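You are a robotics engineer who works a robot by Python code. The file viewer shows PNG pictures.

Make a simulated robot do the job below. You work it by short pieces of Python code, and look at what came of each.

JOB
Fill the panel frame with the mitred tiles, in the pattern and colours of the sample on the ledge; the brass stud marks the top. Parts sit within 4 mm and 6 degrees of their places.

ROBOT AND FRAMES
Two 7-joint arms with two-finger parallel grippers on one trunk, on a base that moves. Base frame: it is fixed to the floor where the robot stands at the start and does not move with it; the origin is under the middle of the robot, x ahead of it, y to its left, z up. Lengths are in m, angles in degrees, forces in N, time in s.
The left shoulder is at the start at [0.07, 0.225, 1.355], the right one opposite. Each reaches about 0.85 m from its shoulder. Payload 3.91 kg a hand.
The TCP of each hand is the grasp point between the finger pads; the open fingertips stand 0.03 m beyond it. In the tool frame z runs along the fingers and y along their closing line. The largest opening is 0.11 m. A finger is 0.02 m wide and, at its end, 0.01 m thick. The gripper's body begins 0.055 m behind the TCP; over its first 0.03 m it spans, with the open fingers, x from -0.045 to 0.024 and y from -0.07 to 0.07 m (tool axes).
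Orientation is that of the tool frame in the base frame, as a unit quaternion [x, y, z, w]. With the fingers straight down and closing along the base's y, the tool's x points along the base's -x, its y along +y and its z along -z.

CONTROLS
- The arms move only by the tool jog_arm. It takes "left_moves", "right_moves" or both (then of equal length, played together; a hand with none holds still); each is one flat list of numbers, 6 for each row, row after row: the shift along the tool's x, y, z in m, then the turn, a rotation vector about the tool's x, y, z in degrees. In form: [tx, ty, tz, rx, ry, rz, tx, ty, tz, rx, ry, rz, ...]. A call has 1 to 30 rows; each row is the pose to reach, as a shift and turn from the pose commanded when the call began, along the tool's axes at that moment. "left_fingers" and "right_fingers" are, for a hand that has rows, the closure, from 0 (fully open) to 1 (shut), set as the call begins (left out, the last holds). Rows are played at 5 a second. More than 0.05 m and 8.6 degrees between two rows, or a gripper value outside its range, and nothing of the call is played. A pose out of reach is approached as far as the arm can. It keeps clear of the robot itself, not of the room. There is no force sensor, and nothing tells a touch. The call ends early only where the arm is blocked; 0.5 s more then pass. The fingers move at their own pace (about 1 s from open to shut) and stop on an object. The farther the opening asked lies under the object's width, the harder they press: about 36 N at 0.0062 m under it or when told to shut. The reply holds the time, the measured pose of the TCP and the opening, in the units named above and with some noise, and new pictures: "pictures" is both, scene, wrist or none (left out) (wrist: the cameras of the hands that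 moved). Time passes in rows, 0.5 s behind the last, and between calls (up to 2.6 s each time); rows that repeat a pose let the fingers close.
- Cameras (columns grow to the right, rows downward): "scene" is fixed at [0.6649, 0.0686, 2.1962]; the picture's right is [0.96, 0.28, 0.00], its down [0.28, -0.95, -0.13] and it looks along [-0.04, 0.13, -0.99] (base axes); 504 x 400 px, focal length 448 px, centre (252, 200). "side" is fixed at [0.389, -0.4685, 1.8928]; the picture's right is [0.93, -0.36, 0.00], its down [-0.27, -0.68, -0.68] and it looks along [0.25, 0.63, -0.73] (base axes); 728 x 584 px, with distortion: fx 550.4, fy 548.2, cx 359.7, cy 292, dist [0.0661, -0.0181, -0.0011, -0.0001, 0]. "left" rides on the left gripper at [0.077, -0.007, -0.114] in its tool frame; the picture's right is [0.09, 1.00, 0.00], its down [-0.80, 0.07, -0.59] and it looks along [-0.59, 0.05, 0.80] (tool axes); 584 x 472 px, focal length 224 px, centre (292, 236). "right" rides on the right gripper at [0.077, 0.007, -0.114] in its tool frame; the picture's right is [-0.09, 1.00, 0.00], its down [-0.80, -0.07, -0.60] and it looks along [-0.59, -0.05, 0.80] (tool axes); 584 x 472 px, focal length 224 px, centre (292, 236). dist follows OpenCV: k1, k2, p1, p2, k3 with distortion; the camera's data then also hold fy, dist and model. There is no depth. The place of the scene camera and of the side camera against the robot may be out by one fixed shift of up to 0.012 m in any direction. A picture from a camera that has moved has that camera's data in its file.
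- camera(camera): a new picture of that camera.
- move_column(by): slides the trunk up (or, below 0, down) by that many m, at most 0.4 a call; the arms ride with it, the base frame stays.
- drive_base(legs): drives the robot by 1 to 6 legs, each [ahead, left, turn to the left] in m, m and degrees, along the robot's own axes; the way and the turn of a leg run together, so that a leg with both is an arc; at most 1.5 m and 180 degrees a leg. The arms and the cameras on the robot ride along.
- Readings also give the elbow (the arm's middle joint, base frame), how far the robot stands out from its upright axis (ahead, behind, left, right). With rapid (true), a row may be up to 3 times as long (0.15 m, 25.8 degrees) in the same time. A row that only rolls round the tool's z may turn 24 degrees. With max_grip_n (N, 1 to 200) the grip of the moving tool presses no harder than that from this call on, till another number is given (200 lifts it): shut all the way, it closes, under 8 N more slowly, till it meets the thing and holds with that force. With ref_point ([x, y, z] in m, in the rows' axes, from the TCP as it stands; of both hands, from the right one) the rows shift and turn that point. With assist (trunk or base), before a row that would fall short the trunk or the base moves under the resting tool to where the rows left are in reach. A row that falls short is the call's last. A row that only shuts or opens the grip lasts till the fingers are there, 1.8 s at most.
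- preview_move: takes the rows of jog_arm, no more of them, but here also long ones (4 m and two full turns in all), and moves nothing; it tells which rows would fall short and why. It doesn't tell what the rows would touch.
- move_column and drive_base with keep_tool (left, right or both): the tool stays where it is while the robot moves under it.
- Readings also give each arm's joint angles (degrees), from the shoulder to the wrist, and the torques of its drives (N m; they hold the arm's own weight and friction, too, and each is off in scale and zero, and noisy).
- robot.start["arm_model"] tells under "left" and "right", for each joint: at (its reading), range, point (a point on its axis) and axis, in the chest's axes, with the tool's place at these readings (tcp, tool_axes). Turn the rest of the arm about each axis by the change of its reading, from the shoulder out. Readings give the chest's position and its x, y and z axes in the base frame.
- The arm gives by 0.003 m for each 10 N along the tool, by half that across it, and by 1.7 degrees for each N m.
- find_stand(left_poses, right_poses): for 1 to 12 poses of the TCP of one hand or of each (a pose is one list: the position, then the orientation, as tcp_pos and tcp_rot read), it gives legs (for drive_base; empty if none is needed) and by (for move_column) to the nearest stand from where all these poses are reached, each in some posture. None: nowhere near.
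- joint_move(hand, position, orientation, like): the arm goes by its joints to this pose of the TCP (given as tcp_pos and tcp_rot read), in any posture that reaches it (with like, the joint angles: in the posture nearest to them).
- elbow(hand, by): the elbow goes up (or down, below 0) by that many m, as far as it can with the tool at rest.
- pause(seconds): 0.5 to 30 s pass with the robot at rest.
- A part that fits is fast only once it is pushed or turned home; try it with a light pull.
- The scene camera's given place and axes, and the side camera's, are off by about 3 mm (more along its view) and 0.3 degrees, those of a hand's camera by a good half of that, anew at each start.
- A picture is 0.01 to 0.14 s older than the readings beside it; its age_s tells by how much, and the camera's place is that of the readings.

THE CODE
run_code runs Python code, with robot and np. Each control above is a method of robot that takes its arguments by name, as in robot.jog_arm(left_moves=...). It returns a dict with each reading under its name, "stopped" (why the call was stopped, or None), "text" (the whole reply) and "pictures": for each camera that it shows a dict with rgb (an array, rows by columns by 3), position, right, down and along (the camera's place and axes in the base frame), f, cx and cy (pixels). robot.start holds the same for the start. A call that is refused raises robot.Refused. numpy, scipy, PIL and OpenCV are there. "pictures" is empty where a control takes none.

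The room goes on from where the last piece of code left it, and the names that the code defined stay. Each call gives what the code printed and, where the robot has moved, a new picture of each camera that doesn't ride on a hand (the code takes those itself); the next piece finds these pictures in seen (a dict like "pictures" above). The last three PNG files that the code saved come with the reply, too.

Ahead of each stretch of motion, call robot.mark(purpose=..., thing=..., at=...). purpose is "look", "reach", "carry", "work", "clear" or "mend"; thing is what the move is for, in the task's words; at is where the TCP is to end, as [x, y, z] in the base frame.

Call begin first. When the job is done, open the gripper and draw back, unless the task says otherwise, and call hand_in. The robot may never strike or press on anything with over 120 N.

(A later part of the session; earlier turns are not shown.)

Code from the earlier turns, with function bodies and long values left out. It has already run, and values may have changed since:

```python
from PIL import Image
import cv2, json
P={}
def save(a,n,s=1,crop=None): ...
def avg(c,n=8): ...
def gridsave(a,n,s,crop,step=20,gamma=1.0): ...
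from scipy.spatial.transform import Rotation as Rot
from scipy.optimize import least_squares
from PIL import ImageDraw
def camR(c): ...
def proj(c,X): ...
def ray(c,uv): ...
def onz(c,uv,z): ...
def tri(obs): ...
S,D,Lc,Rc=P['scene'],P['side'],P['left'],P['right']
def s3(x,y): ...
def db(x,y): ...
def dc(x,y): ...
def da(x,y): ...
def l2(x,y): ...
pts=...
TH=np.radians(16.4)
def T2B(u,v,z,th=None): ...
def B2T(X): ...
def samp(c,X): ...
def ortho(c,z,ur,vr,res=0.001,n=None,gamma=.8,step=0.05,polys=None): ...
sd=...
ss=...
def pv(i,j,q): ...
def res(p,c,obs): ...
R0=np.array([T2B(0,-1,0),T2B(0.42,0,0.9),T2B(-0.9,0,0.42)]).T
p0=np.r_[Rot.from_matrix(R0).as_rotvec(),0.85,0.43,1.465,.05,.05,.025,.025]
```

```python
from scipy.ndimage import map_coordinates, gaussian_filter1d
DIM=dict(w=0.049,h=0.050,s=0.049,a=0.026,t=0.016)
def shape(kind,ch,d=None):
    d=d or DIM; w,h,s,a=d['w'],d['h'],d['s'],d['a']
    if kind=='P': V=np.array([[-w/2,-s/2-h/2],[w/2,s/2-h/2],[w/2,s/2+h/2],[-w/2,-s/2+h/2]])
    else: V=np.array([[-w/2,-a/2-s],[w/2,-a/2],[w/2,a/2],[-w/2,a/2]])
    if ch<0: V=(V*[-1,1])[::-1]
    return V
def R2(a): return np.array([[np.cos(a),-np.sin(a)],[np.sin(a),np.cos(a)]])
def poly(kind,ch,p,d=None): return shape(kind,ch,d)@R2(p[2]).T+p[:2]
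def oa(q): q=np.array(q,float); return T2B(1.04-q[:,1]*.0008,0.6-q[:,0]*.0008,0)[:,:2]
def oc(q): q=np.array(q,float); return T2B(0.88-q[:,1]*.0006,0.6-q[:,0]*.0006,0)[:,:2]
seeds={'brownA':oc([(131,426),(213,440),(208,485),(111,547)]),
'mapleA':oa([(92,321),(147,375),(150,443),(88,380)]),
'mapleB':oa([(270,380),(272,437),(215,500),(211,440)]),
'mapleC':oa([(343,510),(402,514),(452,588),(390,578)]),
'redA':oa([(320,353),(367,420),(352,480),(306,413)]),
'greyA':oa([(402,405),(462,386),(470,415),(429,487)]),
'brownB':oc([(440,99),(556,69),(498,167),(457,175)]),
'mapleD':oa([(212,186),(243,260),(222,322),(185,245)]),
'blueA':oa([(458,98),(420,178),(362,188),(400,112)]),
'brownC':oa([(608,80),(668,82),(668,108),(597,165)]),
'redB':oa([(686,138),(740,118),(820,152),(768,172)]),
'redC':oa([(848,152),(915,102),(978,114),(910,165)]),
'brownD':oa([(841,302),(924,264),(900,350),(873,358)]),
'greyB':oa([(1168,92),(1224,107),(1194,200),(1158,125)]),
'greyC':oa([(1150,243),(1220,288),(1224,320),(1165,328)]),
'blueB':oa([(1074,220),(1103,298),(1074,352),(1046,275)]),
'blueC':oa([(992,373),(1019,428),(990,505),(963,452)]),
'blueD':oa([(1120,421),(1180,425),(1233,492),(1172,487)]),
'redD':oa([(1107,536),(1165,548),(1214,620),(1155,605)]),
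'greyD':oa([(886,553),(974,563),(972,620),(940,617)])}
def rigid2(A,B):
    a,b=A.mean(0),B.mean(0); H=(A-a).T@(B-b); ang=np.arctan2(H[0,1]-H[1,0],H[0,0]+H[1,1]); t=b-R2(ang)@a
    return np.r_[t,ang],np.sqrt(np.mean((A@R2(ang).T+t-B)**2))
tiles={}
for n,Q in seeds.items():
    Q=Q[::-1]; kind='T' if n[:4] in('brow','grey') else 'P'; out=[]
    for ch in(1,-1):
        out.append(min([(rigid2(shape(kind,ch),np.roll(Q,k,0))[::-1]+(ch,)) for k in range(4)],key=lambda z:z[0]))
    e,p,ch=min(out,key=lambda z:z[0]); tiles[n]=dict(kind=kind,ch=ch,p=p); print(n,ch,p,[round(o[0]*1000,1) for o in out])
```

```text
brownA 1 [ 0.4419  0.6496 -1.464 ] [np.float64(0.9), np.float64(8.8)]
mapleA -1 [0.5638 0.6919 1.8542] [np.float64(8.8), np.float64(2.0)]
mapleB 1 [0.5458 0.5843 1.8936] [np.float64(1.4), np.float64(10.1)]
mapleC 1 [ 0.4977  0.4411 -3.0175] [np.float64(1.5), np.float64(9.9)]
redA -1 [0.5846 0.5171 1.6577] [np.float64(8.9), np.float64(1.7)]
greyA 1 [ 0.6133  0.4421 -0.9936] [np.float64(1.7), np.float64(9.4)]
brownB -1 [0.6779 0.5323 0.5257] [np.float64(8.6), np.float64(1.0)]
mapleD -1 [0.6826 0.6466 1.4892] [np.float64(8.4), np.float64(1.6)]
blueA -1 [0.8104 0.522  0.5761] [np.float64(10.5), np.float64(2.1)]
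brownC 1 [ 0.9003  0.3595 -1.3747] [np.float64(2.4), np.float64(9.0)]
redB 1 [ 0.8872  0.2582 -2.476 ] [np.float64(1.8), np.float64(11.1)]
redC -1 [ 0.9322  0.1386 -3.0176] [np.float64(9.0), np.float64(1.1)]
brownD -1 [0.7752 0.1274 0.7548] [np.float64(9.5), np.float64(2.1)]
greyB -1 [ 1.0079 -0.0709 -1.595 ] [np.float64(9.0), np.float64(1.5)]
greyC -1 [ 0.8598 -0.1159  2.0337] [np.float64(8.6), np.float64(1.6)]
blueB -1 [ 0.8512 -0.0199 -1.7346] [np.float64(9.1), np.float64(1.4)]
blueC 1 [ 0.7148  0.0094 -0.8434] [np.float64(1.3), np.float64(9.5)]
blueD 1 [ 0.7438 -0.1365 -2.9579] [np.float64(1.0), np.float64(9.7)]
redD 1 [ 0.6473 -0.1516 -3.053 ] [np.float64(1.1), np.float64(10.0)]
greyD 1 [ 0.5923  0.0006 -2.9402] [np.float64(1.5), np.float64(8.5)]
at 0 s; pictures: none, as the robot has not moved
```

```python
def lin(c):
    if '_lin' not in c: c['_lin']=((np.clip(c['rgb'],0,255)/255.)**1.0*255).astype(np.float32)
    return c['_lin']
def prism_edges(c,V,z0,z1,interior=True):
    """visible edges of convex prism, V ccw; returns list (key, is_silhouette)"""
    n=len(V); C=c['position']; vis=[]
    for i in range(n):
        e=V[(i+1)%n]-V[i]; nn=np.array([e[1],-e[0]]); nn/=np.linalg.norm(nn)
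        vis.append((C[:2]-V[i])@nn>0)
    out=[]
    for i in range(n):
        if vis[i]:
            out.append((('b',i),True))
            if interior: out.append((('t',i),False))
        else: out.append((('t',i),True))
    return out
def edge3(V,z0,z1,key):
    n=len(V); i=key[1]; z=z1 if key[0]=='t' else z0
    return np.r_[V[i],z],np.r_[V[(i+1)%n],z]
def find_edge(c,A,B,rng=2.5,step=2.0,trim=2.5,minmag=3.0,mask=None,sig=0.6,half=1.0):
    a,b=proj(c,A),proj(c,B); L=np.linalg.norm(b-a)
    if L<2*trim+1 or L>3000: return None
    n=int(min(60,max(2,(L-2*trim)/step+1))); ts=np.linspace(trim/L,1-trim/L,n)
    X=A+ts[:,None]*(B-A); 
    if (((X-c['position'])@c['along'])<0.02).any(): return None
    p=proj(c,X); tg=proj(c,X+1e-4*(B-A))-p; tg/=np.linalg.norm(tg,axis=1)[:,None]; nr=np.c_[tg[:,1],-tg[:,0]]
    ds=np.arange(-rng-2,rng+2.01,0.125); H,W=c['rgb'].shape[:2]
    prof=0
    for o in(-half,0,half):
        q=p[:,None]+ds[None,:,None]*nr[:,None]+o*tg[:,None]-0.5
        prof=prof+cv2.remap(lin(c),q[...,0].astype(np.float32),q[...,1].astype(np.float32),cv2.INTER_CUBIC)/3
    g=np.linalg.norm(gaussian_filter1d(prof,sig/0.125,axis=1,order=1,mode='nearest'),axis=2)/0.125
    ok=np.abs(ds)<=rng; out=[]
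    for k in range(n):
        if not(3<p[k,0]<W-3 and 3<p[k,1]<H-3): continue
        if mask is not None and mask[int(p[k,1]),int(p[k,0])]: continue
        gk=g[k]; pk=np.where(ok[1:-1]&(gk[1:-1]>gk[:-2])&(gk[1:-1]>=gk[2:]))[0]+1
        if len(pk)==0: continue
        j=pk[np.argmax(gk[pk]*np.exp(-0.5*(ds[pk]/rng)**2))]
        if gk[j]<minmag: continue
        dd=ds[j]+0.125*0.5*(gk[j-1]-gk[j+1])/(gk[j-1]-2*gk[j]+gk[j+1])
        out.append((ts[k],*(p[k]+dd*nr[k]),*nr[k],gk[j],dd))
    return np.array(out) if out else None
def adj(c,q):
    d=dict(c); R=camR(c)@Rot.from_rotvec(q[3:6]).as_matrix().T
    d['position']=c['position']+q[:3]; d['right'],d['down'],d['along']=R; return d
def pmask(c,polys,dil=3):
    m=np.zeros(c['rgb'].shape[:2],np.uint8)
    for p in polys: cv2.fillPoly(m,[np.round(np.array(p)).astype(np.int32)],1)
    return cv2.dilate(m,np.ones((2*dil+1,2*dil+1),np.uint8))>0
masks={'S':pmask(S,[[s3(386,218),s3(399,835),s3(700,835),s3(770,460),s3(745,55),s3(720,55),s3(430,225)],[s3(0,50),s3(100,125),s3(170,200),s3(182,270),s3(120,392),s3(65,350),s3(0,260)]],2),
'D':pmask(D,[[db(220,0),db(360,0),db(362,275),db(312,275),db(262,140)]],2),
'L':pmask(Lc,[[l2(*q) for q in [(0,640),(140,580),(215,490),(270,470),(330,398),(385,358),(420,360),(424,410),(370,505),(775,530),(732,435),(750,388),(780,390),(835,440),(920,540),(1168,700),(1168,944),(0,944)]]],3),
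'R':pmask(Rc,[[l2(*q) for q in [(0,800),(270,540),(400,400),(440,398),(445,450),(410,535),(790,510),(742,420),(750,368),(780,370),(835,412),(950,520),(975,610),(1168,800),(1168,944),(0,944)]]],3)}
cams0={'S':S,'D':D,'L':Lc,'R':Rc}
names=list(tiles)
par={'S':np.zeros(6),'D':np.zeros(6),'L':np.zeros(6),'R':np.zeros(6),
 'dim':np.array([.049,.050,.049,.026,.016]),'zm':np.array([0.896]),
 'fr':np.r_[T2B(0.693,0.071,0)[:2],TH, 0.256,0.202,0.016,0.918,0.908],
 'mat':np.array([-0.17,0.29,-0.47,0.46,0.])}
for n in names: par[n]=tiles[n]['p'].copy()
def rect(fr,u0,u1,v0,v1,da=0): return np.array([[u0,v0],[u1,v0],[u1,v1],[u0,v1]])@R2(fr[2]+da).T+fr[:2]
def geom(par,key):
    o,k=key
    if o=='fin': f=par['fr']; return edge3(rect(f,-f[3]/2,f[3]/2,-f[4]/2,f[4]/2),f[7],f[6],k)
    if o=='fout': f=par['fr']; return edge3(rect(f,-f[3]/2-f[5],f[3]/2+f[5],-f[4]/2-f[5],f[4]/2+f[5]),par['zm'][0],f[6],k)
    if o=='mat': return edge3(rect(par['fr'],*par['mat']),0,par['zm'][0],k)
    d=dict(zip('whsat',par['dim'])); return edge3(poly(tiles[o]['kind'],tiles[o]['ch'],par[o],d),par['zm'][0],par['zm'][0]+d['t'],k)
def pack(par,keys): return np.concatenate([par[k] for k in keys])
def unpack(x,par,keys):
    p=dict(par); i=0
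    for k in keys: n=len(par[k]); p[k]=x[i:i+n]; i+=n
    return p
# coarse start from hand-picked points
cn={id(S):'S',id(D):'D',id(Lc):'L'}
def prior(p):
    r=[(p['S'][:3]-p['D'][:3])/0.005,(p['S'][:3]+p['D'][:3])/2/0.007,p['S'][3:]/0.005,p['D'][3:]/0.005,p['L'][:3]/0.002,p['L'][3:]/0.004,p['R'][:3]/0.002,p['R'][3:]/0.004]
    return np.concatenate(r)
X0=np.array([tri(v)[0] for v in pts.values()])
def f(x):
    p=unpack(x,par,'SDLR'); X=x[24:].reshape(-1,3); cs={k:adj(cams0[k],p[k]) for k in 'SDL'}
    return np.concatenate([prior(p)]+[(proj(cs[cn[id(c)]],X[i])-uv)/0.4 for i,v in enumerate(pts.values()) for c,uv in v])
r=least_squares(f,np.r_[np.zeros(24),X0.ravel()],loss='soft_l1'); par=unpack(r.x,par,'SDLR')
for k in 'SDL': print(k,par[k])
for k,X in zip(pts,r.x[24:].reshape(-1,3)): print(k,X,B2T(X))
```

```text
S [-0.0021  0.0011 -0.0006  0.0002  0.0042  0.0008]
D [-0.0039  0.0005  0.002  -0.     -0.005  -0.0011]
L [ 0.0002 -0.0001 -0.0001  0.0012  0.0002  0.0013]
frame near-left outer [0.4734 0.3361 0.918 ] [0.549  0.1888 0.918 ]
frame near-right outer [0.5404 0.1127 0.92  ] [ 0.5503 -0.0444  0.92  ]
frame near-left inner [0.4939 0.3238 0.9226] [0.5653 0.1712 0.9226]
frame near-right inner [0.5507 0.1331 0.9226] [ 0.5659 -0.0278  0.9226]
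mat near right [ 0.6139 -0.2345  0.8993] [ 0.5227 -0.3983  0.8993]
mat far right [ 1.0549 -0.1018  0.899 ] [ 0.9832 -0.3955  0.899 ]
mat far left [0.7808 0.7907 0.9091] [0.9723 0.538  0.9091]
mat near left [0.3461 0.661  0.9043] [0.5186 0.5364 0.9043]
table far right [ 1.0837 -0.1341  0.8869] [ 1.0018 -0.4346  0.8869]
ledge near right [0.7968 0.068  1.2083] [ 0.7836 -0.1597  1.2083]
ledge near left [0.6637 0.5151 1.21  ] [0.7821 0.3067 1.21  ]
sample TL [0.8196 0.538  1.4828] [0.9381 0.2847 1.4828]
sample TR [0.8853 0.3154 1.4833] [0.9383 0.0526 1.4833]
sample v [0.8051 0.4143 1.4058] [0.8894 0.1702 1.4058]
sample v4 [0.7379 0.3953 1.2736] [0.8195 0.1709 1.2736]
sample pk r [0.8394 0.3726 1.4494] [0.9104 0.1204 1.4494]
sample pk l [0.8105 0.4692 1.4502] [0.91   0.2212 1.4502]
at 0 s; pictures: none, as the robot has not moved
```

```python
par['zm']=np.array([0.901]); par['fr']=np.r_[T2B(0.693,0.0717,0)[:2],TH, 0.255,0.2,0.016,0.9226,0.913]
par['mat']=np.array([-0.172,0.285,-0.468,0.464,0.])
# re-seed tiles with corrected cameras
src={n:'S' for n in names}; src.update(brownA='L',brownB='L',mapleD='D',blueA='D',brownC='D',redB='D',redC='D',brownD='D')
for n in names:
    c=cams0[src[n]]; z=0.917 if src[n]=='L' else 0.908
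    X=onz(adj(c,par[src[n]]),proj(c,np.r_[tiles[n]['p'][:2],z]),0.917); par[n]=np.r_[X[:2],tiles[n]['p'][2]]
def collect(par,cs,masks,objs,rng,skip=()):
    obs=[]
    for ck,c in cs.items():
        for o in objs:
            if (ck,o) in skip: continue
            if o=='mat': keys=[('t',i) for i in range(4) if not(ck=='D' and i==1)]
            elif o=='fin': keys=[('t',i) for i in range(4)]
            elif o=='fout':
                f=par['fr']; V=rect(f,-f[3]/2-f[5],f[3]/2+f[5],-f[4]/2-f[5],f[4]/2+f[5]); keys=[k for k,s in prism_edges(c,V,0,0,False)]
            else: keys=[k for k,s in prism_edges(c,poly(tiles[o]['kind'],tiles[o]['ch'],par[o]),0,0,False)]
            for k in keys:
                A,B=geom(par,(o,k)); e=find_edge(c,A,B,rng,mask=masks.get(ck),minmag=2.5)
                if e is None: continue
                if o=='fout': e=e[(e[:,0]<0.16)|(e[:,0]>0.84)]
                if len(e): obs.append((ck,(o,k),e))
    return obs
def eres(par,cs,obs):
    out=[]
    for ck,key,e in obs:
        A,B=geom(par,key); p=proj(cs[ck],A+e[:,:1]*(B-A)); out.append(((p-e[:,1:3])*e[:,3:5]).sum(1))
    return out
from scipy.sparse import lil_matrix
def fitall(par,rng):
    cs={k:adj(cams0[k],par[k]) for k in 'SDL'}
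    skip=[('L',n) for n in names if n not in('brownA','mapleA','mapleB','mapleC','redA','greyA','brownB','greyD','blueC')]
    obs=collect(par,cs,masks,names+['fin','fout','mat'],rng,skip)
    keys=['S','D','L','dim','zm','fr','mat','bias']+names
    def f(x):
        p=unpack(x,par,keys); cs={k:adj(cams0[k],p[k]) for k in 'SDL'}
        rr=eres(p,cs,obs)
        rr=[(r+(p['bias']['SDL'.index(ck)] if key[0] in tiles else 0)*0)/0.5 for r,(ck,key,e) in zip(rr,obs)]
        return np.concatenate([prior(p)*2,p['bias'],[(p['fr'][7]-0.913)/0.01]]+rr)
    r=least_squares(f,pack(par,keys),loss='soft_l1',x_scale='jac',max_nfev=12)
    return unpack(r.x,par,keys),obs,r
par['bias']=np.zeros(3)
for rng in(3,2,1.2):
    par,obs,r=fitall(par,rng); print(np.median(np.abs(r.fun))*.5,par['dim'],par['zm'],par['fr'],np.degrees(par['fr'][2]))
for k in 'SDL': print(k,par[k])
def overlay(c,segs,n,s,crop,gamma=.8,ptsl=None):
    a=255*(np.clip(c['rgb'],0,255)/255)**gamma
    im=Image.fromarray(a.astype(np.uint8)).crop(crop); im=im.resize((int(im.width*s),int(im.height*s)),Image.BICUBIC); d=ImageDraw.Draw(im)
    for sg in segs:
        A,B=sg[:2]; col=sg[2] if len(sg)>2 else (0,255,0)
        X=A+np.linspace(0,1,8)[:,None]*(B-A)
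        if (((X-c['position'])@c['along'])<0.01).any(): continue
        q=(proj(c,X)-crop[:2])*s-.5; d.line([tuple(x) for x in q],fill=col)
    for p in (ptsl if ptsl is not None else []):
        q=(np.array(p)-crop[:2])*s-.5; d.ellipse([q[0]-1,q[1]-1,q[0]+1,q[1]+1],fill=(255,0,0))
    if n: im.save(n)
    return im
for ck,n,s,crop in(('D','a.png',3.3,(180,200,600,560)),('L','b.png',2.6,(0,40,540,300)),('S','c.png',3.5,(190,30,390,380))):
    overlay(adj(cams0[ck],par[ck]),[geom(par,k) for c_,k,e in obs if c_==ck],n,s,crop)
```

```text
0.1784419002358828 [0.0488 0.0482 0.0482 0.0249 0.019 ] [0.9022] [0.6416 0.2639 0.2908 0.2509 0.201  0.0155 0.9217 0.913 ] 16.66343818686827
0.15061618555070777 [0.0485 0.0482 0.0483 0.0247 0.0195] [0.902] [0.6426 0.2645 0.2906 0.2512 0.2011 0.0154 0.9216 0.913 ] 16.65125442536145
0.14253727173836947 [0.0486 0.0483 0.0484 0.0245 0.0197] [0.9015] [0.6424 0.2646 0.2904 0.2511 0.2011 0.0154 0.9213 0.913 ] 16.63819261671225
S [ 0.0008 -0.0008 -0.0002  0.0018  0.0061 -0.0002]
D [ 0.0016 -0.0006 -0.0021  0.0025 -0.0015 -0.0002]
L [-0.0001  0.0001  0.0001  0.0045 -0.0013 -0.0001]
at 0 s; pictures: a.png, b.png, c.png
```

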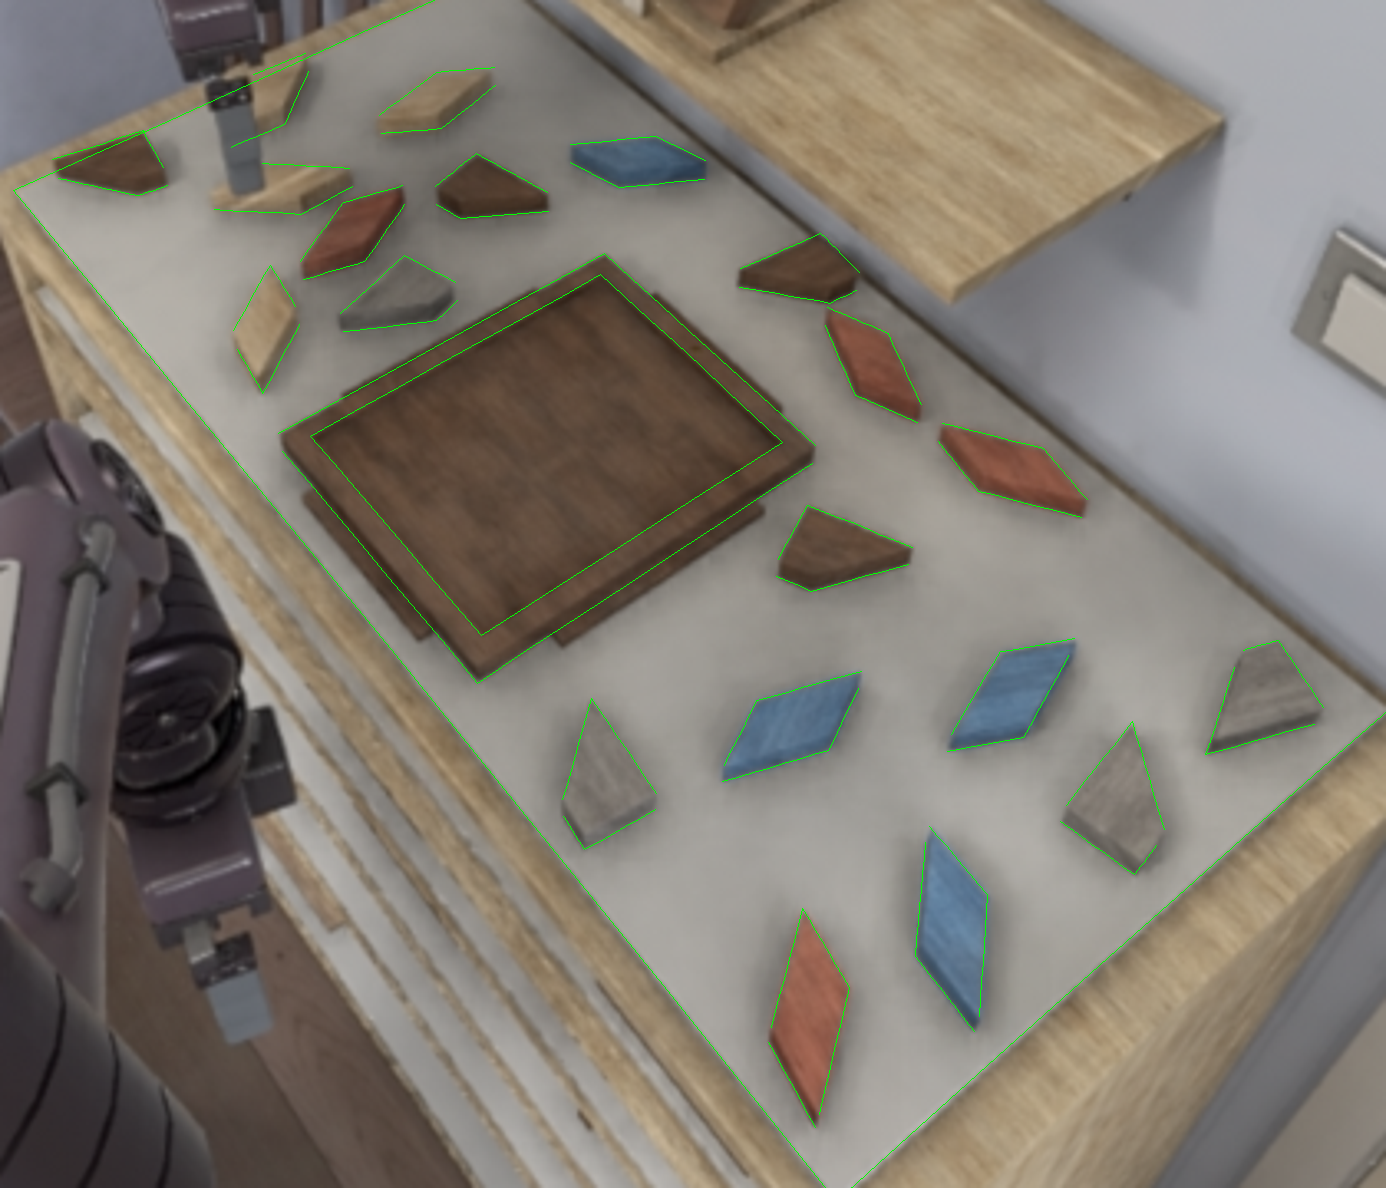

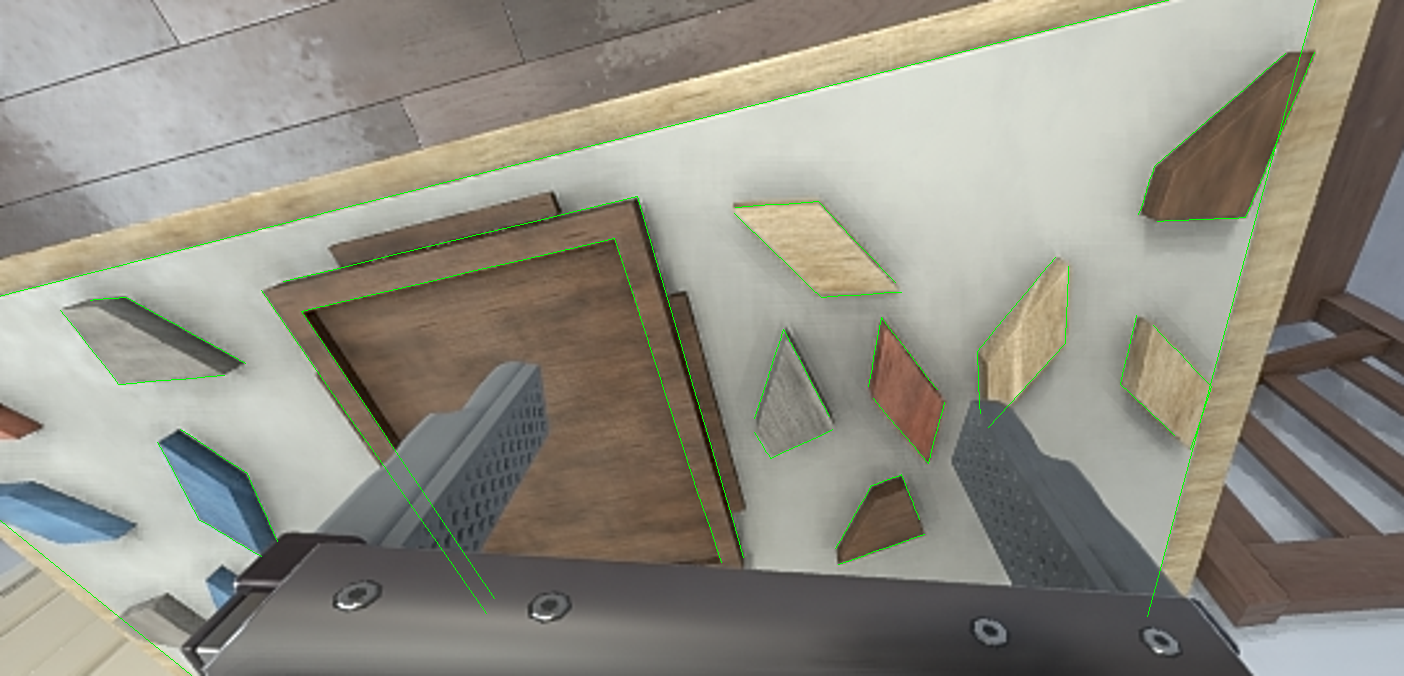

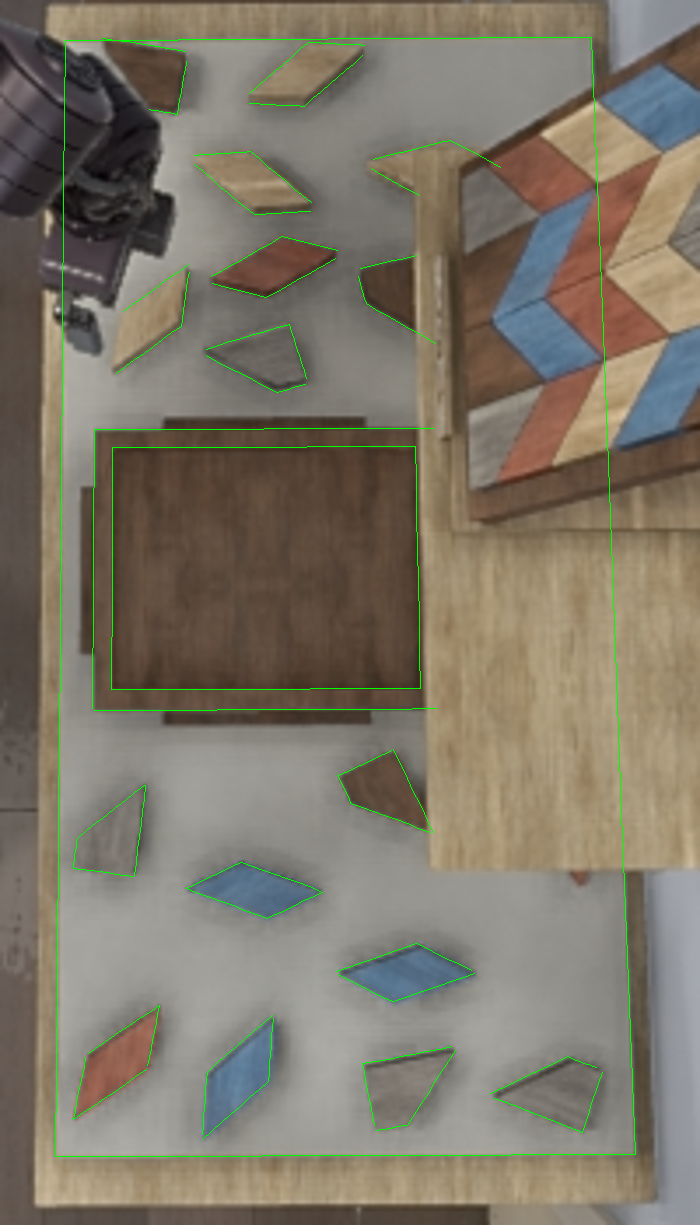

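```python
AM=robot.start['arm_model']
def rodr(a,q):
    K=np.array([[0,-a[2],a[1]],[a[2],0,-a[0]],[-a[1],a[0],0]]); return np.eye(3)+np.sin(q)*K+(1-np.cos(q))*K@K
AMn={h:dict(at=np.array(AM[h]['at']),P=np.array(AM[h]['point']),A=np.array([np.array(a)/np.linalg.norm(a) for a in AM[h]['axis']]),tcp=np.array(AM[h]['tcp']),
   Rt=(lambda U:U[0]@U[2])(np.linalg.svd(np.array(AM[h]['tool_axes']).T)),rng=np.array(AM[h]['range'])) for h in('left','right')}
def fk(h,q,chest):
    m=AMn[h]; R=chest[1].copy(); t=chest[0].copy(); Ps=[];As=[]
    dq=np.radians(np.asarray(q)-m['at'])
    for i in range(7):
        p=R@m['P'][i]+t; Ps.append(p); As.append(R@m['A'][i])
        R=R@rodr(m['A'][i],dq[i]); t=p-R@m['P'][i]
    return R@m['tcp']+t,R@m['Rt'],np.array(Ps),np.array(As)
def chest_of(r): return np.array(r['chest position']),np.array(r['chest axes']).T
st=robot.start; ch0=chest_of(st)
CS={k:adj(cams0[k],par[k]) for k in 'SDL'}
segs=[]
for h in('left','right'):
    p,R,Ps,As=fk(h,st[h+'_joint angles'],ch0); print(h,p,st[h+'_tcp_pos']); print(Ps)
    print('zero',fk(h,np.zeros(7),(np.zeros(3),np.eye(3)))[2:], fk(h,np.zeros(7),(np.zeros(3),np.eye(3)))[:2])
    Q=np.vstack([Ps,p,p+R[:,2]*.03]); segs+=[(Q[i],Q[i+1]) for i in range(len(Q)-1)]
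    segs+=[(Ps[i]-.05*As[i],Ps[i]+.05*As[i],(255,0,0)) for i in(3,4,5)]
overlay(CS['D'],segs,'a.png',3,(0,20,330,300),.6);overlay(CS['D'],segs,'b.png',4,(20,300,320,584),.6);overlay(CS['S'],segs,'c.png',3,(0,0,260,400),.6)
rs=[robot.camera(camera='left') for i in range(6)]
print(rs[0]['text'])
for r in rs: print({k:v for k,v in r.items() if k not in('text','pictures')}, r['pictures']['left']['position'],r['pictures']['left']['along'])
```

```text
left [0.4865 0.4045 1.1695] [0.4915, 0.4055, 1.167]
[[0.0704 0.1553 1.3546]
 [0.0704 0.2253 1.3547]
 [0.1047 0.2933 1.4025]
 [0.2031 0.4469 1.5085]
 [0.4656 0.3722 1.424 ]
 [0.4858 0.4046 1.3595]
 [0.486  0.4045 1.3045]]
zero (array([[ 0.0647,  0.1532,  0.0007],
       [ 0.0647,  0.2232,  0.0008],
       [ 0.0651,  0.2233, -0.0891],
       [ 0.0859,  0.2236, -0.2991],
       [ 0.067 ,  0.2239, -0.5842],
       [ 0.0672,  0.224 , -0.6592],
       [ 0.0675,  0.2241, -0.7142]]), array([[ 0.    , -1.    , -0.0013],
       [ 1.    ,  0.    ,  0.0039],
       [-0.004 , -0.0013,  1.    ],
       [ 0.0002, -1.    , -0.0013],
       [ 1.    ,  0.0002,  0.0039],
       [ 0.0002, -1.    , -0.0012],
       [-0.0038, -0.0012,  1.    ]])) (array([ 0.068 ,  0.2242, -0.8492]), array([[-1.    , -0.0002,  0.0038],
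       [-0.0002,  1.    ,  0.0012],
       [-0.0038,  0.0012, -1.    ]]))
right [ 0.3656 -0.0633  1.1186] [0.3704, -0.0622, 1.1166]
[[ 0.0704 -0.1547  1.3546]
 [ 0.0704 -0.2247  1.3545]
 [ 0.1386 -0.2574  1.4034]
 [ 0.3087 -0.3177  1.5127]
 [ 0.3409 -0.0669  1.3794]
 [ 0.3652 -0.0634  1.3086]
 [ 0.3654 -0.0634  1.2536]]
zero (array([[ 0.0647, -0.1568,  0.0002],
       [ 0.0647, -0.2268,  0.0001],
       [ 0.0651, -0.2266, -0.0899],
       [ 0.0859, -0.2263, -0.2998],
       [ 0.067 , -0.2259, -0.585 ],
       [ 0.0673, -0.2258, -0.6599],
       [ 0.0675, -0.2257, -0.7149]]), array([[ 0.    , -1.    , -0.0013],
       [-1.    ,  0.0001, -0.004 ],
       [ 0.004 ,  0.0013, -1.    ],
       [-0.    , -1.    , -0.0014],
       [-1.    ,  0.    , -0.004 ],
       [ 0.    , -1.    , -0.0014],
       [ 0.004 ,  0.0014, -1.    ]])) (array([ 0.068 , -0.2255, -0.8499]), array([[-1.    , -0.0001,  0.004 ],
       [-0.0001,  1.    ,  0.0014],
       [-0.004 ,  0.0014, -1.    ]]))
taken
{'stopped': None, 'taken': ''} [0.4129 0.3995 1.2793] [ 0.5918  0.0491 -0.8046]
{'stopped': None, 'taken': ''} [0.4129 0.3995 1.2793] [ 0.5918  0.0491 -0.8046]
{'stopped': None, 'taken': ''} [0.4129 0.3995 1.2793] [ 0.5918  0.0491 -0.8046]
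{'stopped': None, 'taken': ''} [0.4129 0.3995 1.2793] [ 0.5918  0.0491 -0.8046]
{'stopped': None, 'taken': ''} [0.4129 0.3995 1.2793] [ 0.5918  0.0491 -0.8046]
{'stopped': None, 'taken': ''} [0.4129 0.3995 1.2793] [ 0.5918  0.0491 -0.8046]
at 0 s; pictures: a.png, b.png, c.png
```

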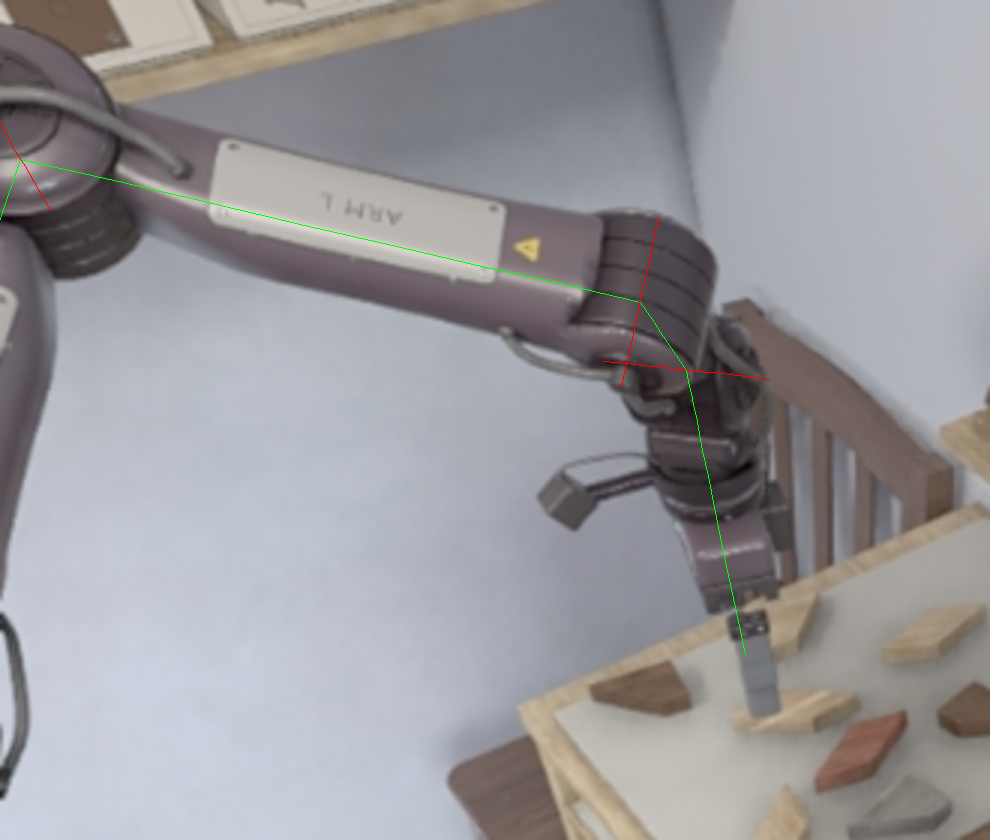

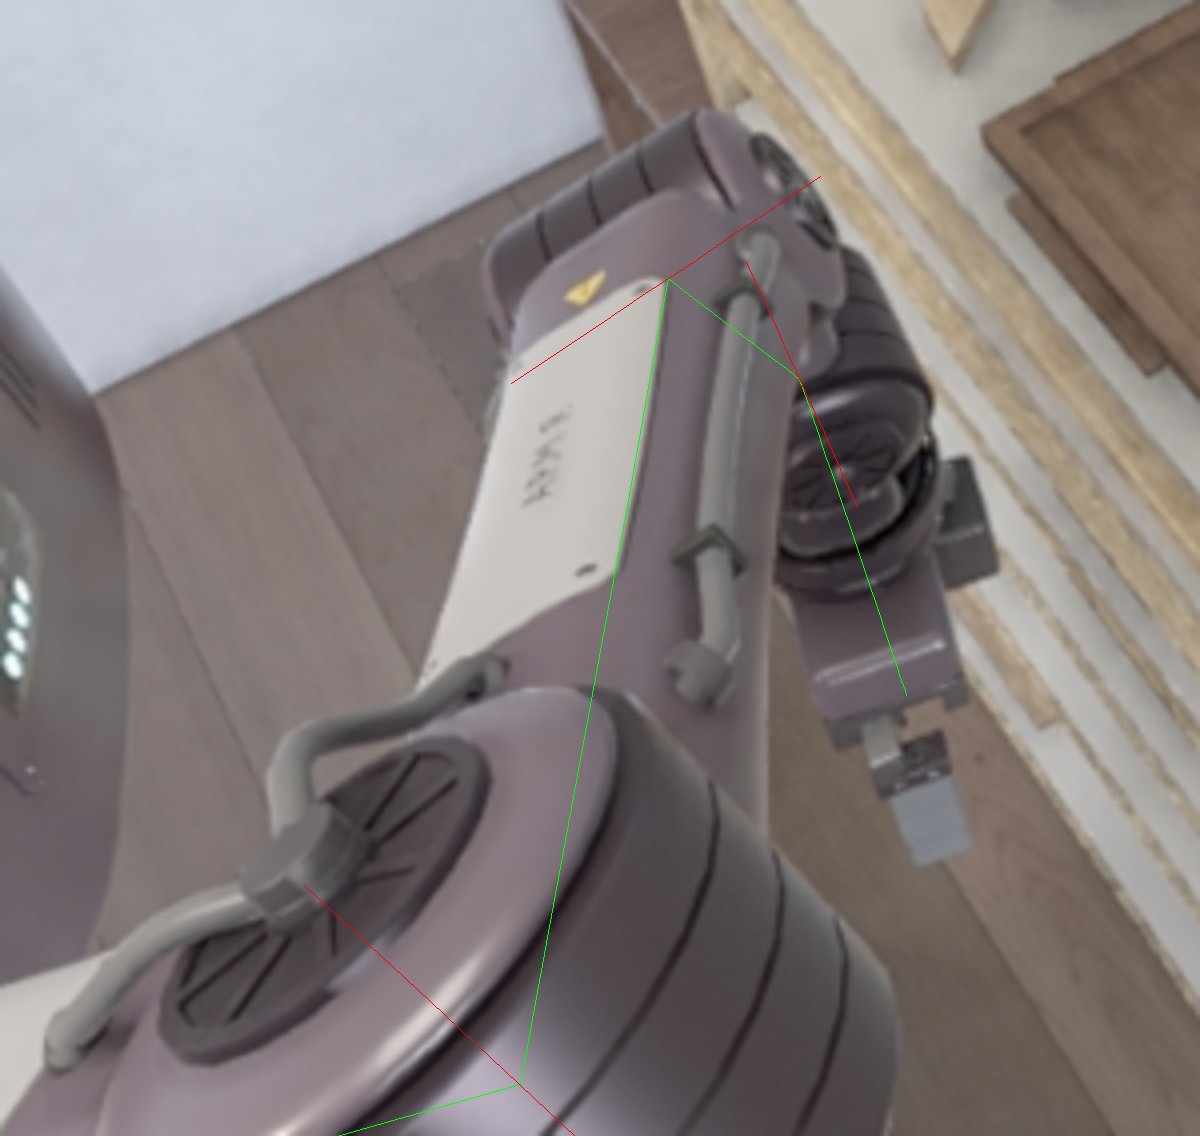

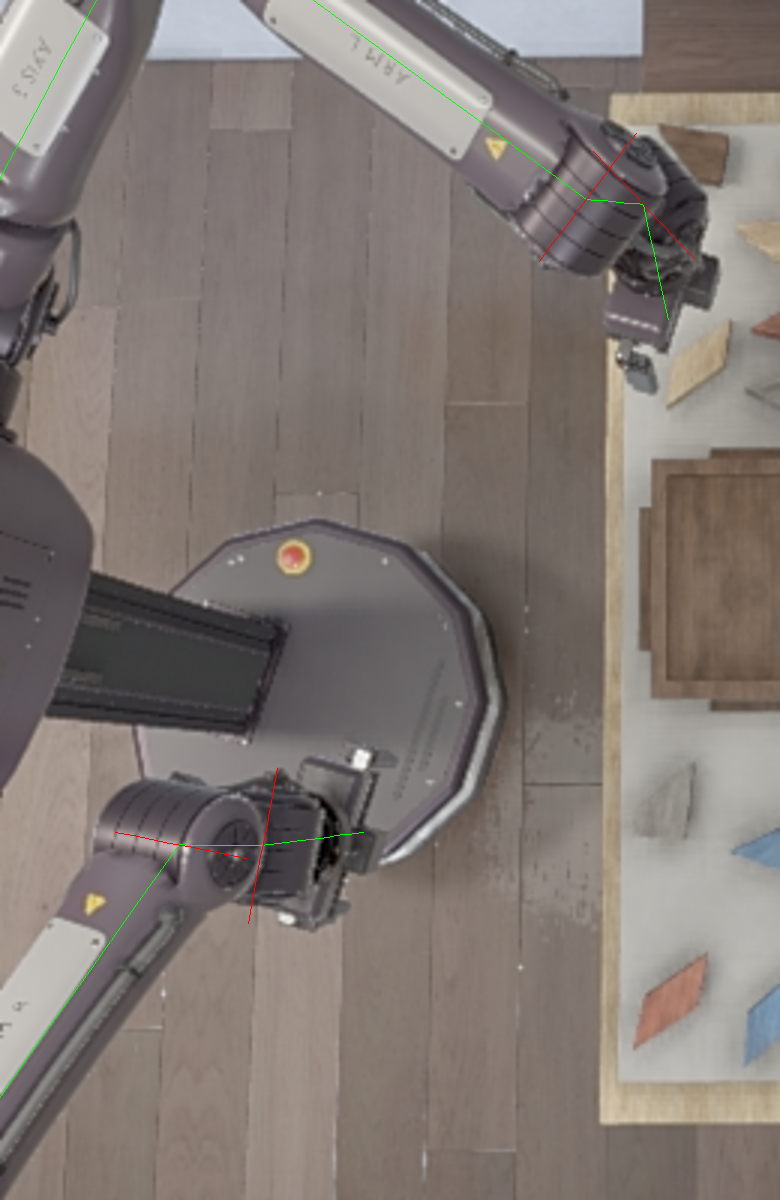

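```python
r=robot.preview_move(left_moves=[-0.05,0,0.1,0,0,30, -0.1,0.1,0.15,0,-20,60]); print(r)
r=robot.preview_move(left_moves=[-0.05,0,0.1,0,0,30, -0.4,0.1,0.2,0,0,60]); print(r)
TH=par['fr'][2]
def res2(p):
    R=Rot.from_rotvec(p[:3]).as_matrix()
    return np.concatenate([proj(c,R@pv(*k,p[6:11])+p[3:6])-v for c,o in((CS['D'],sd),(CS['S'],ss)) for k,v in o.items()])
r=least_squares(res2,np.r_[0.94,-.67,-1.14,.845,.43,1.46,.05,.05,.05,.025,.025]); print(r.x,np.std(r.fun))
cm={id(S):CS['S'],id(D):CS['D'],id(Lc):CS['L']}
for k,v in pts.items():
    X,e=tri([(cm[id(c)],uv) for c,uv in v]); print(k,B2T(X),e)
print('frame',B2T(np.r_[par['fr'][:2],0]))
for n in names: print(n,tiles[n]['ch'],B2T(np.r_[par[n][:2],0])[:2],np.round(np.degrees(par[n][2]-TH),1))
gridsave(P['side']['rgb'],'a.png',7,(430,200,570,320),gamma=.7)
gridsave(P['left']['rgb'],'b.png',7,(130,165,470,285),gamma=.7)
gridsave(P['right']['rgb'],'c.png',3,(300,150,584,400),gamma=.7)
```

```text
{'stopped': None, 'text': 'every row is in reach', 'every row is in reach': '', 'pictures': {}}
{'stopped': None, 'text': 'left hand would fall short: row 2 (row 2: joint 1, 2 at its end (1 is at the shoulder); short by 0.326 m and 25.0 degrees; no clear posture reaches the last pose from here; it does with the base 0.3 m ahead and 0.0 to the left and the trunk moved by -0.15; with assist the robot looks for a place from which the rows are in reach)', 'left hand would fall short': 'row 2 (row 2: joint 1, 2 at its end (1 is at the shoulder); short by 0.326 m and 25.0 degrees; no clear posture reaches the last pose from here; it does with the base 0.3 m ahead and 0.0 to the left and the trunk moved by -0.15; with assist the robot looks for a place from which the rows are in reach)', 'pictures': {}}
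[ 0.9228 -0.6848 -1.1464  0.8402  0.4247  1.469   0.0498  0.0498  0.0479  0.0259  0.0258] 0.38001921730465293
frame near-left outer [0.5512 0.1866 0.917 ] [array([ 0.2, -0.3]), array([-0.7,  0.5]), array([-0.5,  1.2])]
frame near-right outer [ 0.5509 -0.0464  0.9185] [array([-0.1,  0.1]), array([-0.3,  0.1]), array([0.3, 0.5])]
frame near-left inner [0.5665 0.1696 0.9211] [array([0.3, 0.3]), array([-0.4, -0.2]), array([ 0. , -0.4])]
frame near-right inner [ 0.5664 -0.03    0.9213] [array([-0. , -0.1]), array([-0. ,  0.1]), array([-0. ,  0.1])]
mat near right [ 0.5214 -0.4001  0.9006] [array([0.1, 0.1]), array([-0.2, -0. ])]
mat far right [ 0.9813 -0.3991  0.8975] [array([-0., -0.]), array([0.1, 0. ])]
mat far left [0.9762 0.537  0.9055] [array([-0.7, -0.6]), array([0.9, 0.1])]
mat near left [0.5222 0.5378 0.9017] [array([-0.1, -0. ]), array([-0.3,  0.3])]
table far right [ 0.9998 -0.4385  0.8855] [array([-0.3, -0.4]), array([0.7, 0.1])]
ledge near right [ 0.7842 -0.1639  1.2062] [array([-0.1, -0.2]), array([0.3, 0. ])]
ledge near left [0.7855 0.304  1.2075] [array([0.3, 0.2]), array([-0.4, -0.1])]
sample TL [0.9431 0.2815 1.4793] [array([0.4, 0.3]), array([-0.4, -0. ])]
sample TR [0.9415 0.0483 1.4796] [array([-0.3, -0.3]), array([ 0.4, -0. ])]
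sample v [0.8927 0.1667 1.4024] [array([-0.4, -0.3]), array([0.5, 0. ])]
sample v4 [0.8224 0.1675 1.2708] [array([0.2, 0.2]), array([-0.3, -0. ])]
sample pk r [0.914  0.1164 1.4458] [array([0.3, 0.3]), array([-0.4, -0. ])]
sample pk l [0.9142 0.2177 1.4468] [array([0.4, 0.4]), array([-0.5, -0. ])]
frame [0.6913 0.0696 0.    ]
brownA 1 [0.6109 0.4968] -99.6
mapleA -1 [0.7309 0.5015] 86.8
mapleB 1 [0.6835 0.4033] 93.3
mapleC 1 [0.5979 0.2839] -188.3
redA -1 [0.7016 0.3287] 74.9
greyA 1 [0.7085 0.2486] -73.3
brownB -1 [0.8005 0.3173] 13.8
mapleD -1 [0.8402 0.416 ] 59.0
blueA -1 [0.9224 0.2575] 15.3
brownC 1 [0.9598 0.0797] -96.8
redB 1 [ 0.9204 -0.0111] -159.7
redC -1 [ 0.9282 -0.1375] -191.2
brownD -1 [ 0.7771 -0.1019] 24.7
greyB -1 [ 0.9328 -0.3519] -110.8
greyC -1 [ 0.7826 -0.3515] 100.2
blueB -1 [ 0.8008 -0.2575] -116.3
blueC 1 [ 0.6806 -0.1921] -65.0
blueD 1 [ 0.6663 -0.3376] -184.8
redD 1 [ 0.5705 -0.3258] -191.6
greyD 1 [ 0.5611 -0.1651] -187.0
at 0 s; pictures: scene, side, a.png, c.png
```

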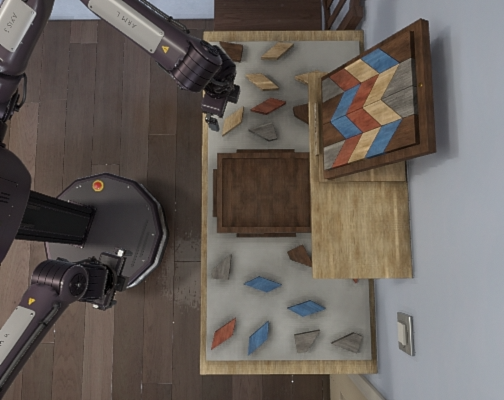

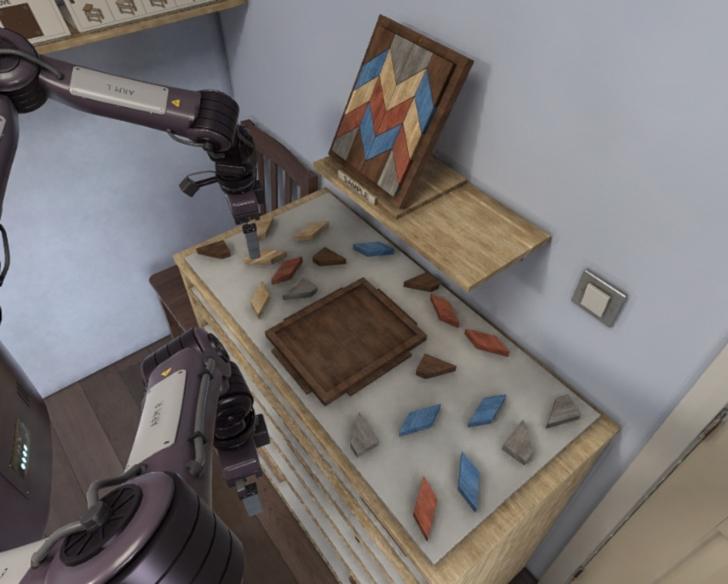

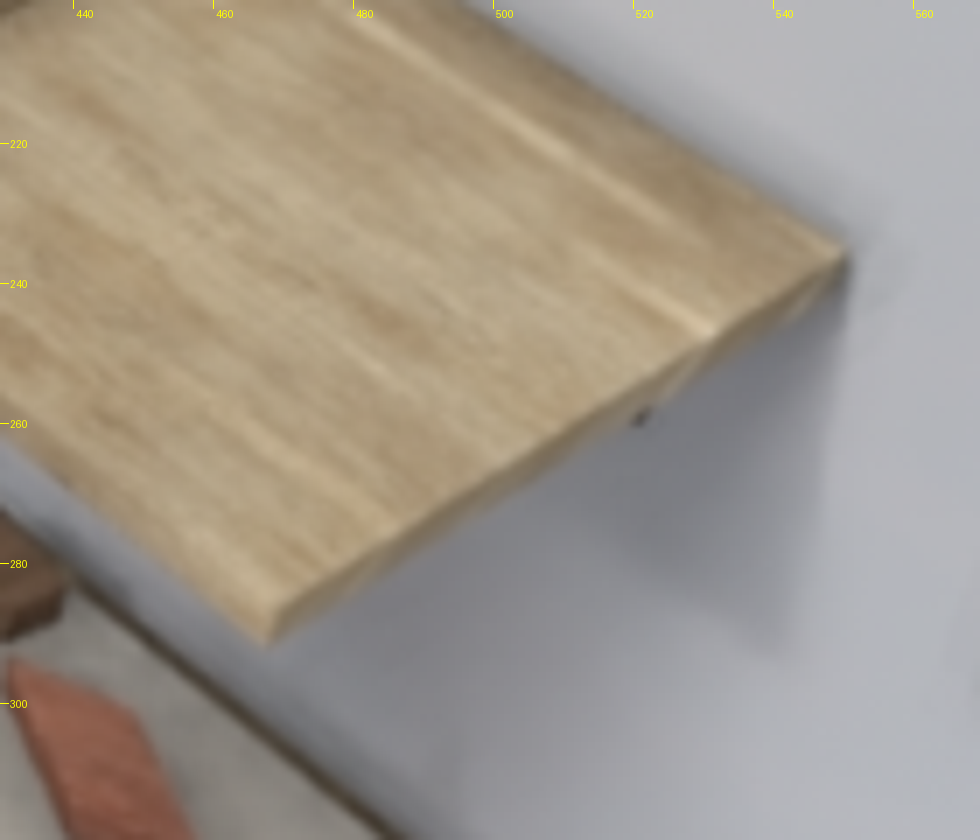

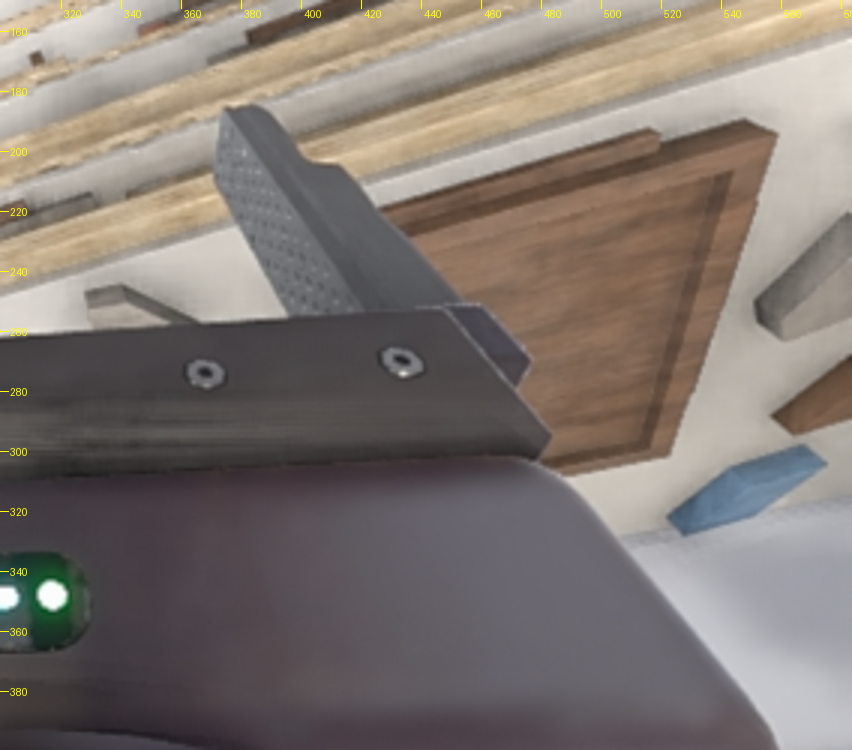

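```python
def onu(c,uv,u):
    d=B2T(ray(c,np.array(uv,float))); o=B2T(c['position']); return o+d*(u-o[0])/d[0]
print('ledge far right',B2T(onz(CS['S'],np.array(s3(697,833)),1.207)),B2T(onz(CS['D'],np.array([551.,235.5]),1.207)))
print('ledge under',onu(CS['D'],(468.5,292.3),0.784),onu(CS['D'],(468.5,287.5),0.784))
print('bracket',onu(CS['D'],(521.3,260),1.01))
print('left wall foot',B2T(onz(CS['S'],np.array([100,19.]),0)),'cab front',B2T(onz(CS['S'],np.array([201,250.]),0.9)),'base front',B2T(onz(CS['S'],np.array([168.5,231.]),0.2)))
print('chair',tri([(CS['D'],(314,174)),(CS['S'],(360,22))])[0])
for v in(0.9,1.0,1.1):
    d=B2T(ray(CS['D'],np.array([140.,30]))); o=B2T(CS['D']['position']); print('shelf',o+d*(v-o[1])/d[1])
def Rx(a):
    a=np.asarray(a,float);c,s=np.cos(a),np.sin(a);o=np.ones_like(a);z=0*o; return np.stack([o,z,z,z,c,-s,z,s,c],-1).reshape(a.shape+(3,3))
def Ry(a):
    a=np.asarray(a,float);c,s=np.cos(a),np.sin(a);o=np.ones_like(a);z=0*o; return np.stack([c,z,s,z,o,z,-s,z,c],-1).reshape(a.shape+(3,3))
def Rz(a):
    a=np.asarray(a,float);c,s=np.cos(a),np.sin(a);o=np.ones_like(a);z=0*o; return np.stack([c,-s,z,s,c,z,z,z,o],-1).reshape(a.shape+(3,3))
RT=np.diag([-1.,1,-1]); LIM=AMn['left']['rng']
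mv=lambda R,v:(R@np.asarray(v,float)[...,None])[...,0]
tp=lambda R:np.swapaxes(R,-1,-2)
# stand = (u,v,heading,shoulder z) in the table frame
def shoulder(h,stand):
    sg=1 if h=='left' else -1; Rb=Rz(stand[2]); return Rb@[0.074,sg*0.225,0]+[stand[0],stand[1],stand[3]],Rb,sg
def fkT(h,q,stand):
    Sh,Rb,sg=shoulder(h,stand); q=np.radians(q)
    R3=Rb@Ry(-q[...,0])@Rx(sg*q[...,1])@Rz(q[...,2]); E=Sh+mv(R3,[.02,0,-.3]); R4=R3@Ry(-q[...,3]); P5=E+mv(R4,[-.02,0,-.285])
    R5=R4@Rx(sg*q[...,4]); W=P5+mv(R5,[0,0,-.075]); R6=R5@Ry(-q[...,5]); R7=R6@Rz(q[...,6])
    return dict(S=Sh,E=E,P5=P5,W=W,a5=R5[...,0],a6=R5[...,1],p=W+mv(R7,[0,0,-.19]),R=R7@RT)
def ik(h,p,R,stand,n7=172):
    Sh,Rb,sg=shoulder(h,stand); R7=R@RT; W=p+R7@[0,0,.19]
    q7=np.radians(np.linspace(-179,179,n7)); q6=np.radians(np.linspace(-115,115,93))
    s6=mv(Rz(q7),R7.T@(Sh-W))
    def ev(s6,q6):
        v=mv(Ry(-q6),s6)-[0,0,.075]; r=np.hypot(v[...,1],v[...,2])*np.sign(v[...,2]); return np.hypot(v[...,0]-.02,r-.285)-np.hypot(.02,.3),v,r
    F,_,_=ev(s6[:,None],q6[None]); i,j=np.where(F[:,:-1]*F[:,1:]<0)
    if len(i)==0: return np.zeros((0,7))
    a=q6[j]+(q6[1]-q6[0])*F[i,j]/(F[i,j]-F[i,j+1]); f,v,r=ev(s6[i],a); q5=np.arctan(v[:,1]/v[:,2])
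    q4=np.arctan2(v[:,0]-.02,r-.285)-np.arctan2(-.02,.3)
    R3=Rb.T@R7@Rz(-q7[i])@Ry(a)@Rx(-q5)@Ry(q4)
    # R3=Ry(A)Rx(B)Rz(C)
    B=np.arcsin(np.clip(-R3[:,1,2],-1,1)); A=np.arctan2(R3[:,0,2],R3[:,2,2]); C=np.arctan2(R3[:,1,0],R3[:,1,1])
    Q=np.vstack([np.c_[-A,sg*B,C,q4,sg*q5,a,q7[i]],np.c_[-A-np.pi,sg*(np.pi-B),C+np.pi,q4,sg*q5,a,q7[i]]])
    Q=(np.degrees(Q)+180)%360-180; ok=((Q>=LIM[:,0])&(Q<=LIM[:,1])).all(1)&(np.abs(np.r_[f,f])<.002)
    return Q[ok]
def jmargin(Q): return np.minimum(Q-LIM[:,0],LIM[:,1]-Q).min(-1)
def sdbox(X,lo,hi):
    d=np.maximum(np.array(lo)-X,X-np.array(hi)); return np.linalg.norm(np.maximum(d,0),axis=-1)+np.minimum(d.max(-1),0)
def sdf(X):
    return np.minimum.reduce([sdbox(X,(0.784,-0.165,1.186),(1.03,0.305,1.208)),sdbox(X,(0.81,0.04,1.2),(1.03,0.29,1.48)),1.018-X[...,0],sdbox(X,(0.495,-0.44,0),(1.03,0.575,0.902))])
def spheres(k):
    C=[];r=[]
    for t in(.3,.6): C.append(k['S']+t*(k['E']-k['S'])); r.append(.06)
    C.append(k['E']); r.append(.075)
    for t in np.linspace(.2,.9,8): C.append(k['E']+t*(k['P5']-k['E'])); r.append(.052-.012*t)
    for t in(-.024,0,.024): C.append(k['P5']+t*k['a5']); r.append(.043); C.append(k['W']+t*k['a6']); r.append(.042)
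    for x,rr in[((0,0,-.14),.042),((.085,0,-.122),.028),((-.045,0,-.115),.025),((0,.045,-.08),.035),((0,-.045,-.08),.035)]: C.append(k['p']+mv(k['R'],x)); r.append(rr)
    return np.stack(C,-2),np.array(r)
def clear(h,Q,stand):
    C,r=spheres(fkT(h,Q,stand)); return (sdf(C)-r).min(-1)
stand0=np.array([0,0,-TH,1.3545]); RBT=Rz(-TH)
for h in('left','right'):
    k=fkT(h,np.array(st[h+'_joint angles']),stand0); print(k['p'],B2T(st[h+'_tcp_pos']))
    Q=ik(h,k['p'],k['R'],stand0); print(len(Q)); print(np.round(Q[::3]), np.abs(fkT(h,Q,stand0)['p']-k['p']).max())
```

```text
ledge far right [ 0.9999 -0.1637  1.207 ] [ 1.0002 -0.1637  1.207 ]
ledge under [ 0.784  -0.1666  1.1965] [ 0.784  -0.1645  1.2068]
bracket [ 1.01   -0.114   1.1008]
left wall foot [-0.1451  1.1324  0.    ] cab front [ 0.5039 -0.0945  0.9   ] base front [0.2752 0.0071 0.2   ]
chair [0.7619 0.8326 0.9475]
shelf [0.6866 0.9    1.3127]
shelf [0.7172 1.     1.2732]
shelf [0.7477 1.1    1.2336]
[0.5853 0.2469 1.1693] [0.587  0.2478 1.167 ]
15
[[ 127.  -12.  124.   95.   62.   33. -171.]
 [ 117.  -16.  111.   92.   76.   25. -164.]
 [ -45.  123.   41.   91.  -80.   22.  116.]
 [ -35.  132.   21.   95.  -65.   32.  122.]
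 [ -30.  140.    9.   97.  -52.   37.  129.]] 4.1885631885452135e-05
[-0.2015 -0.5866  1.2968] [ 0.3371 -0.1657  1.1166]
18
[[ 129.   23. -122.  123.  -63.   18. -171.]
 [  18.   15.  -65.  120.   81.   10.  141.]
 [  38.    7.  -75.  123.   57.   20.  148.]
 [  54.    3.  -83.  125.   38.   24.  154.]
 [  67.    2.  -91.  126.   20.   27.  160.]
 [  80.    3.  -99.  126.    3.   28.  166.]] 9.115791136538043e-05
at 0 s; pictures: none, as the robot has not moved
```

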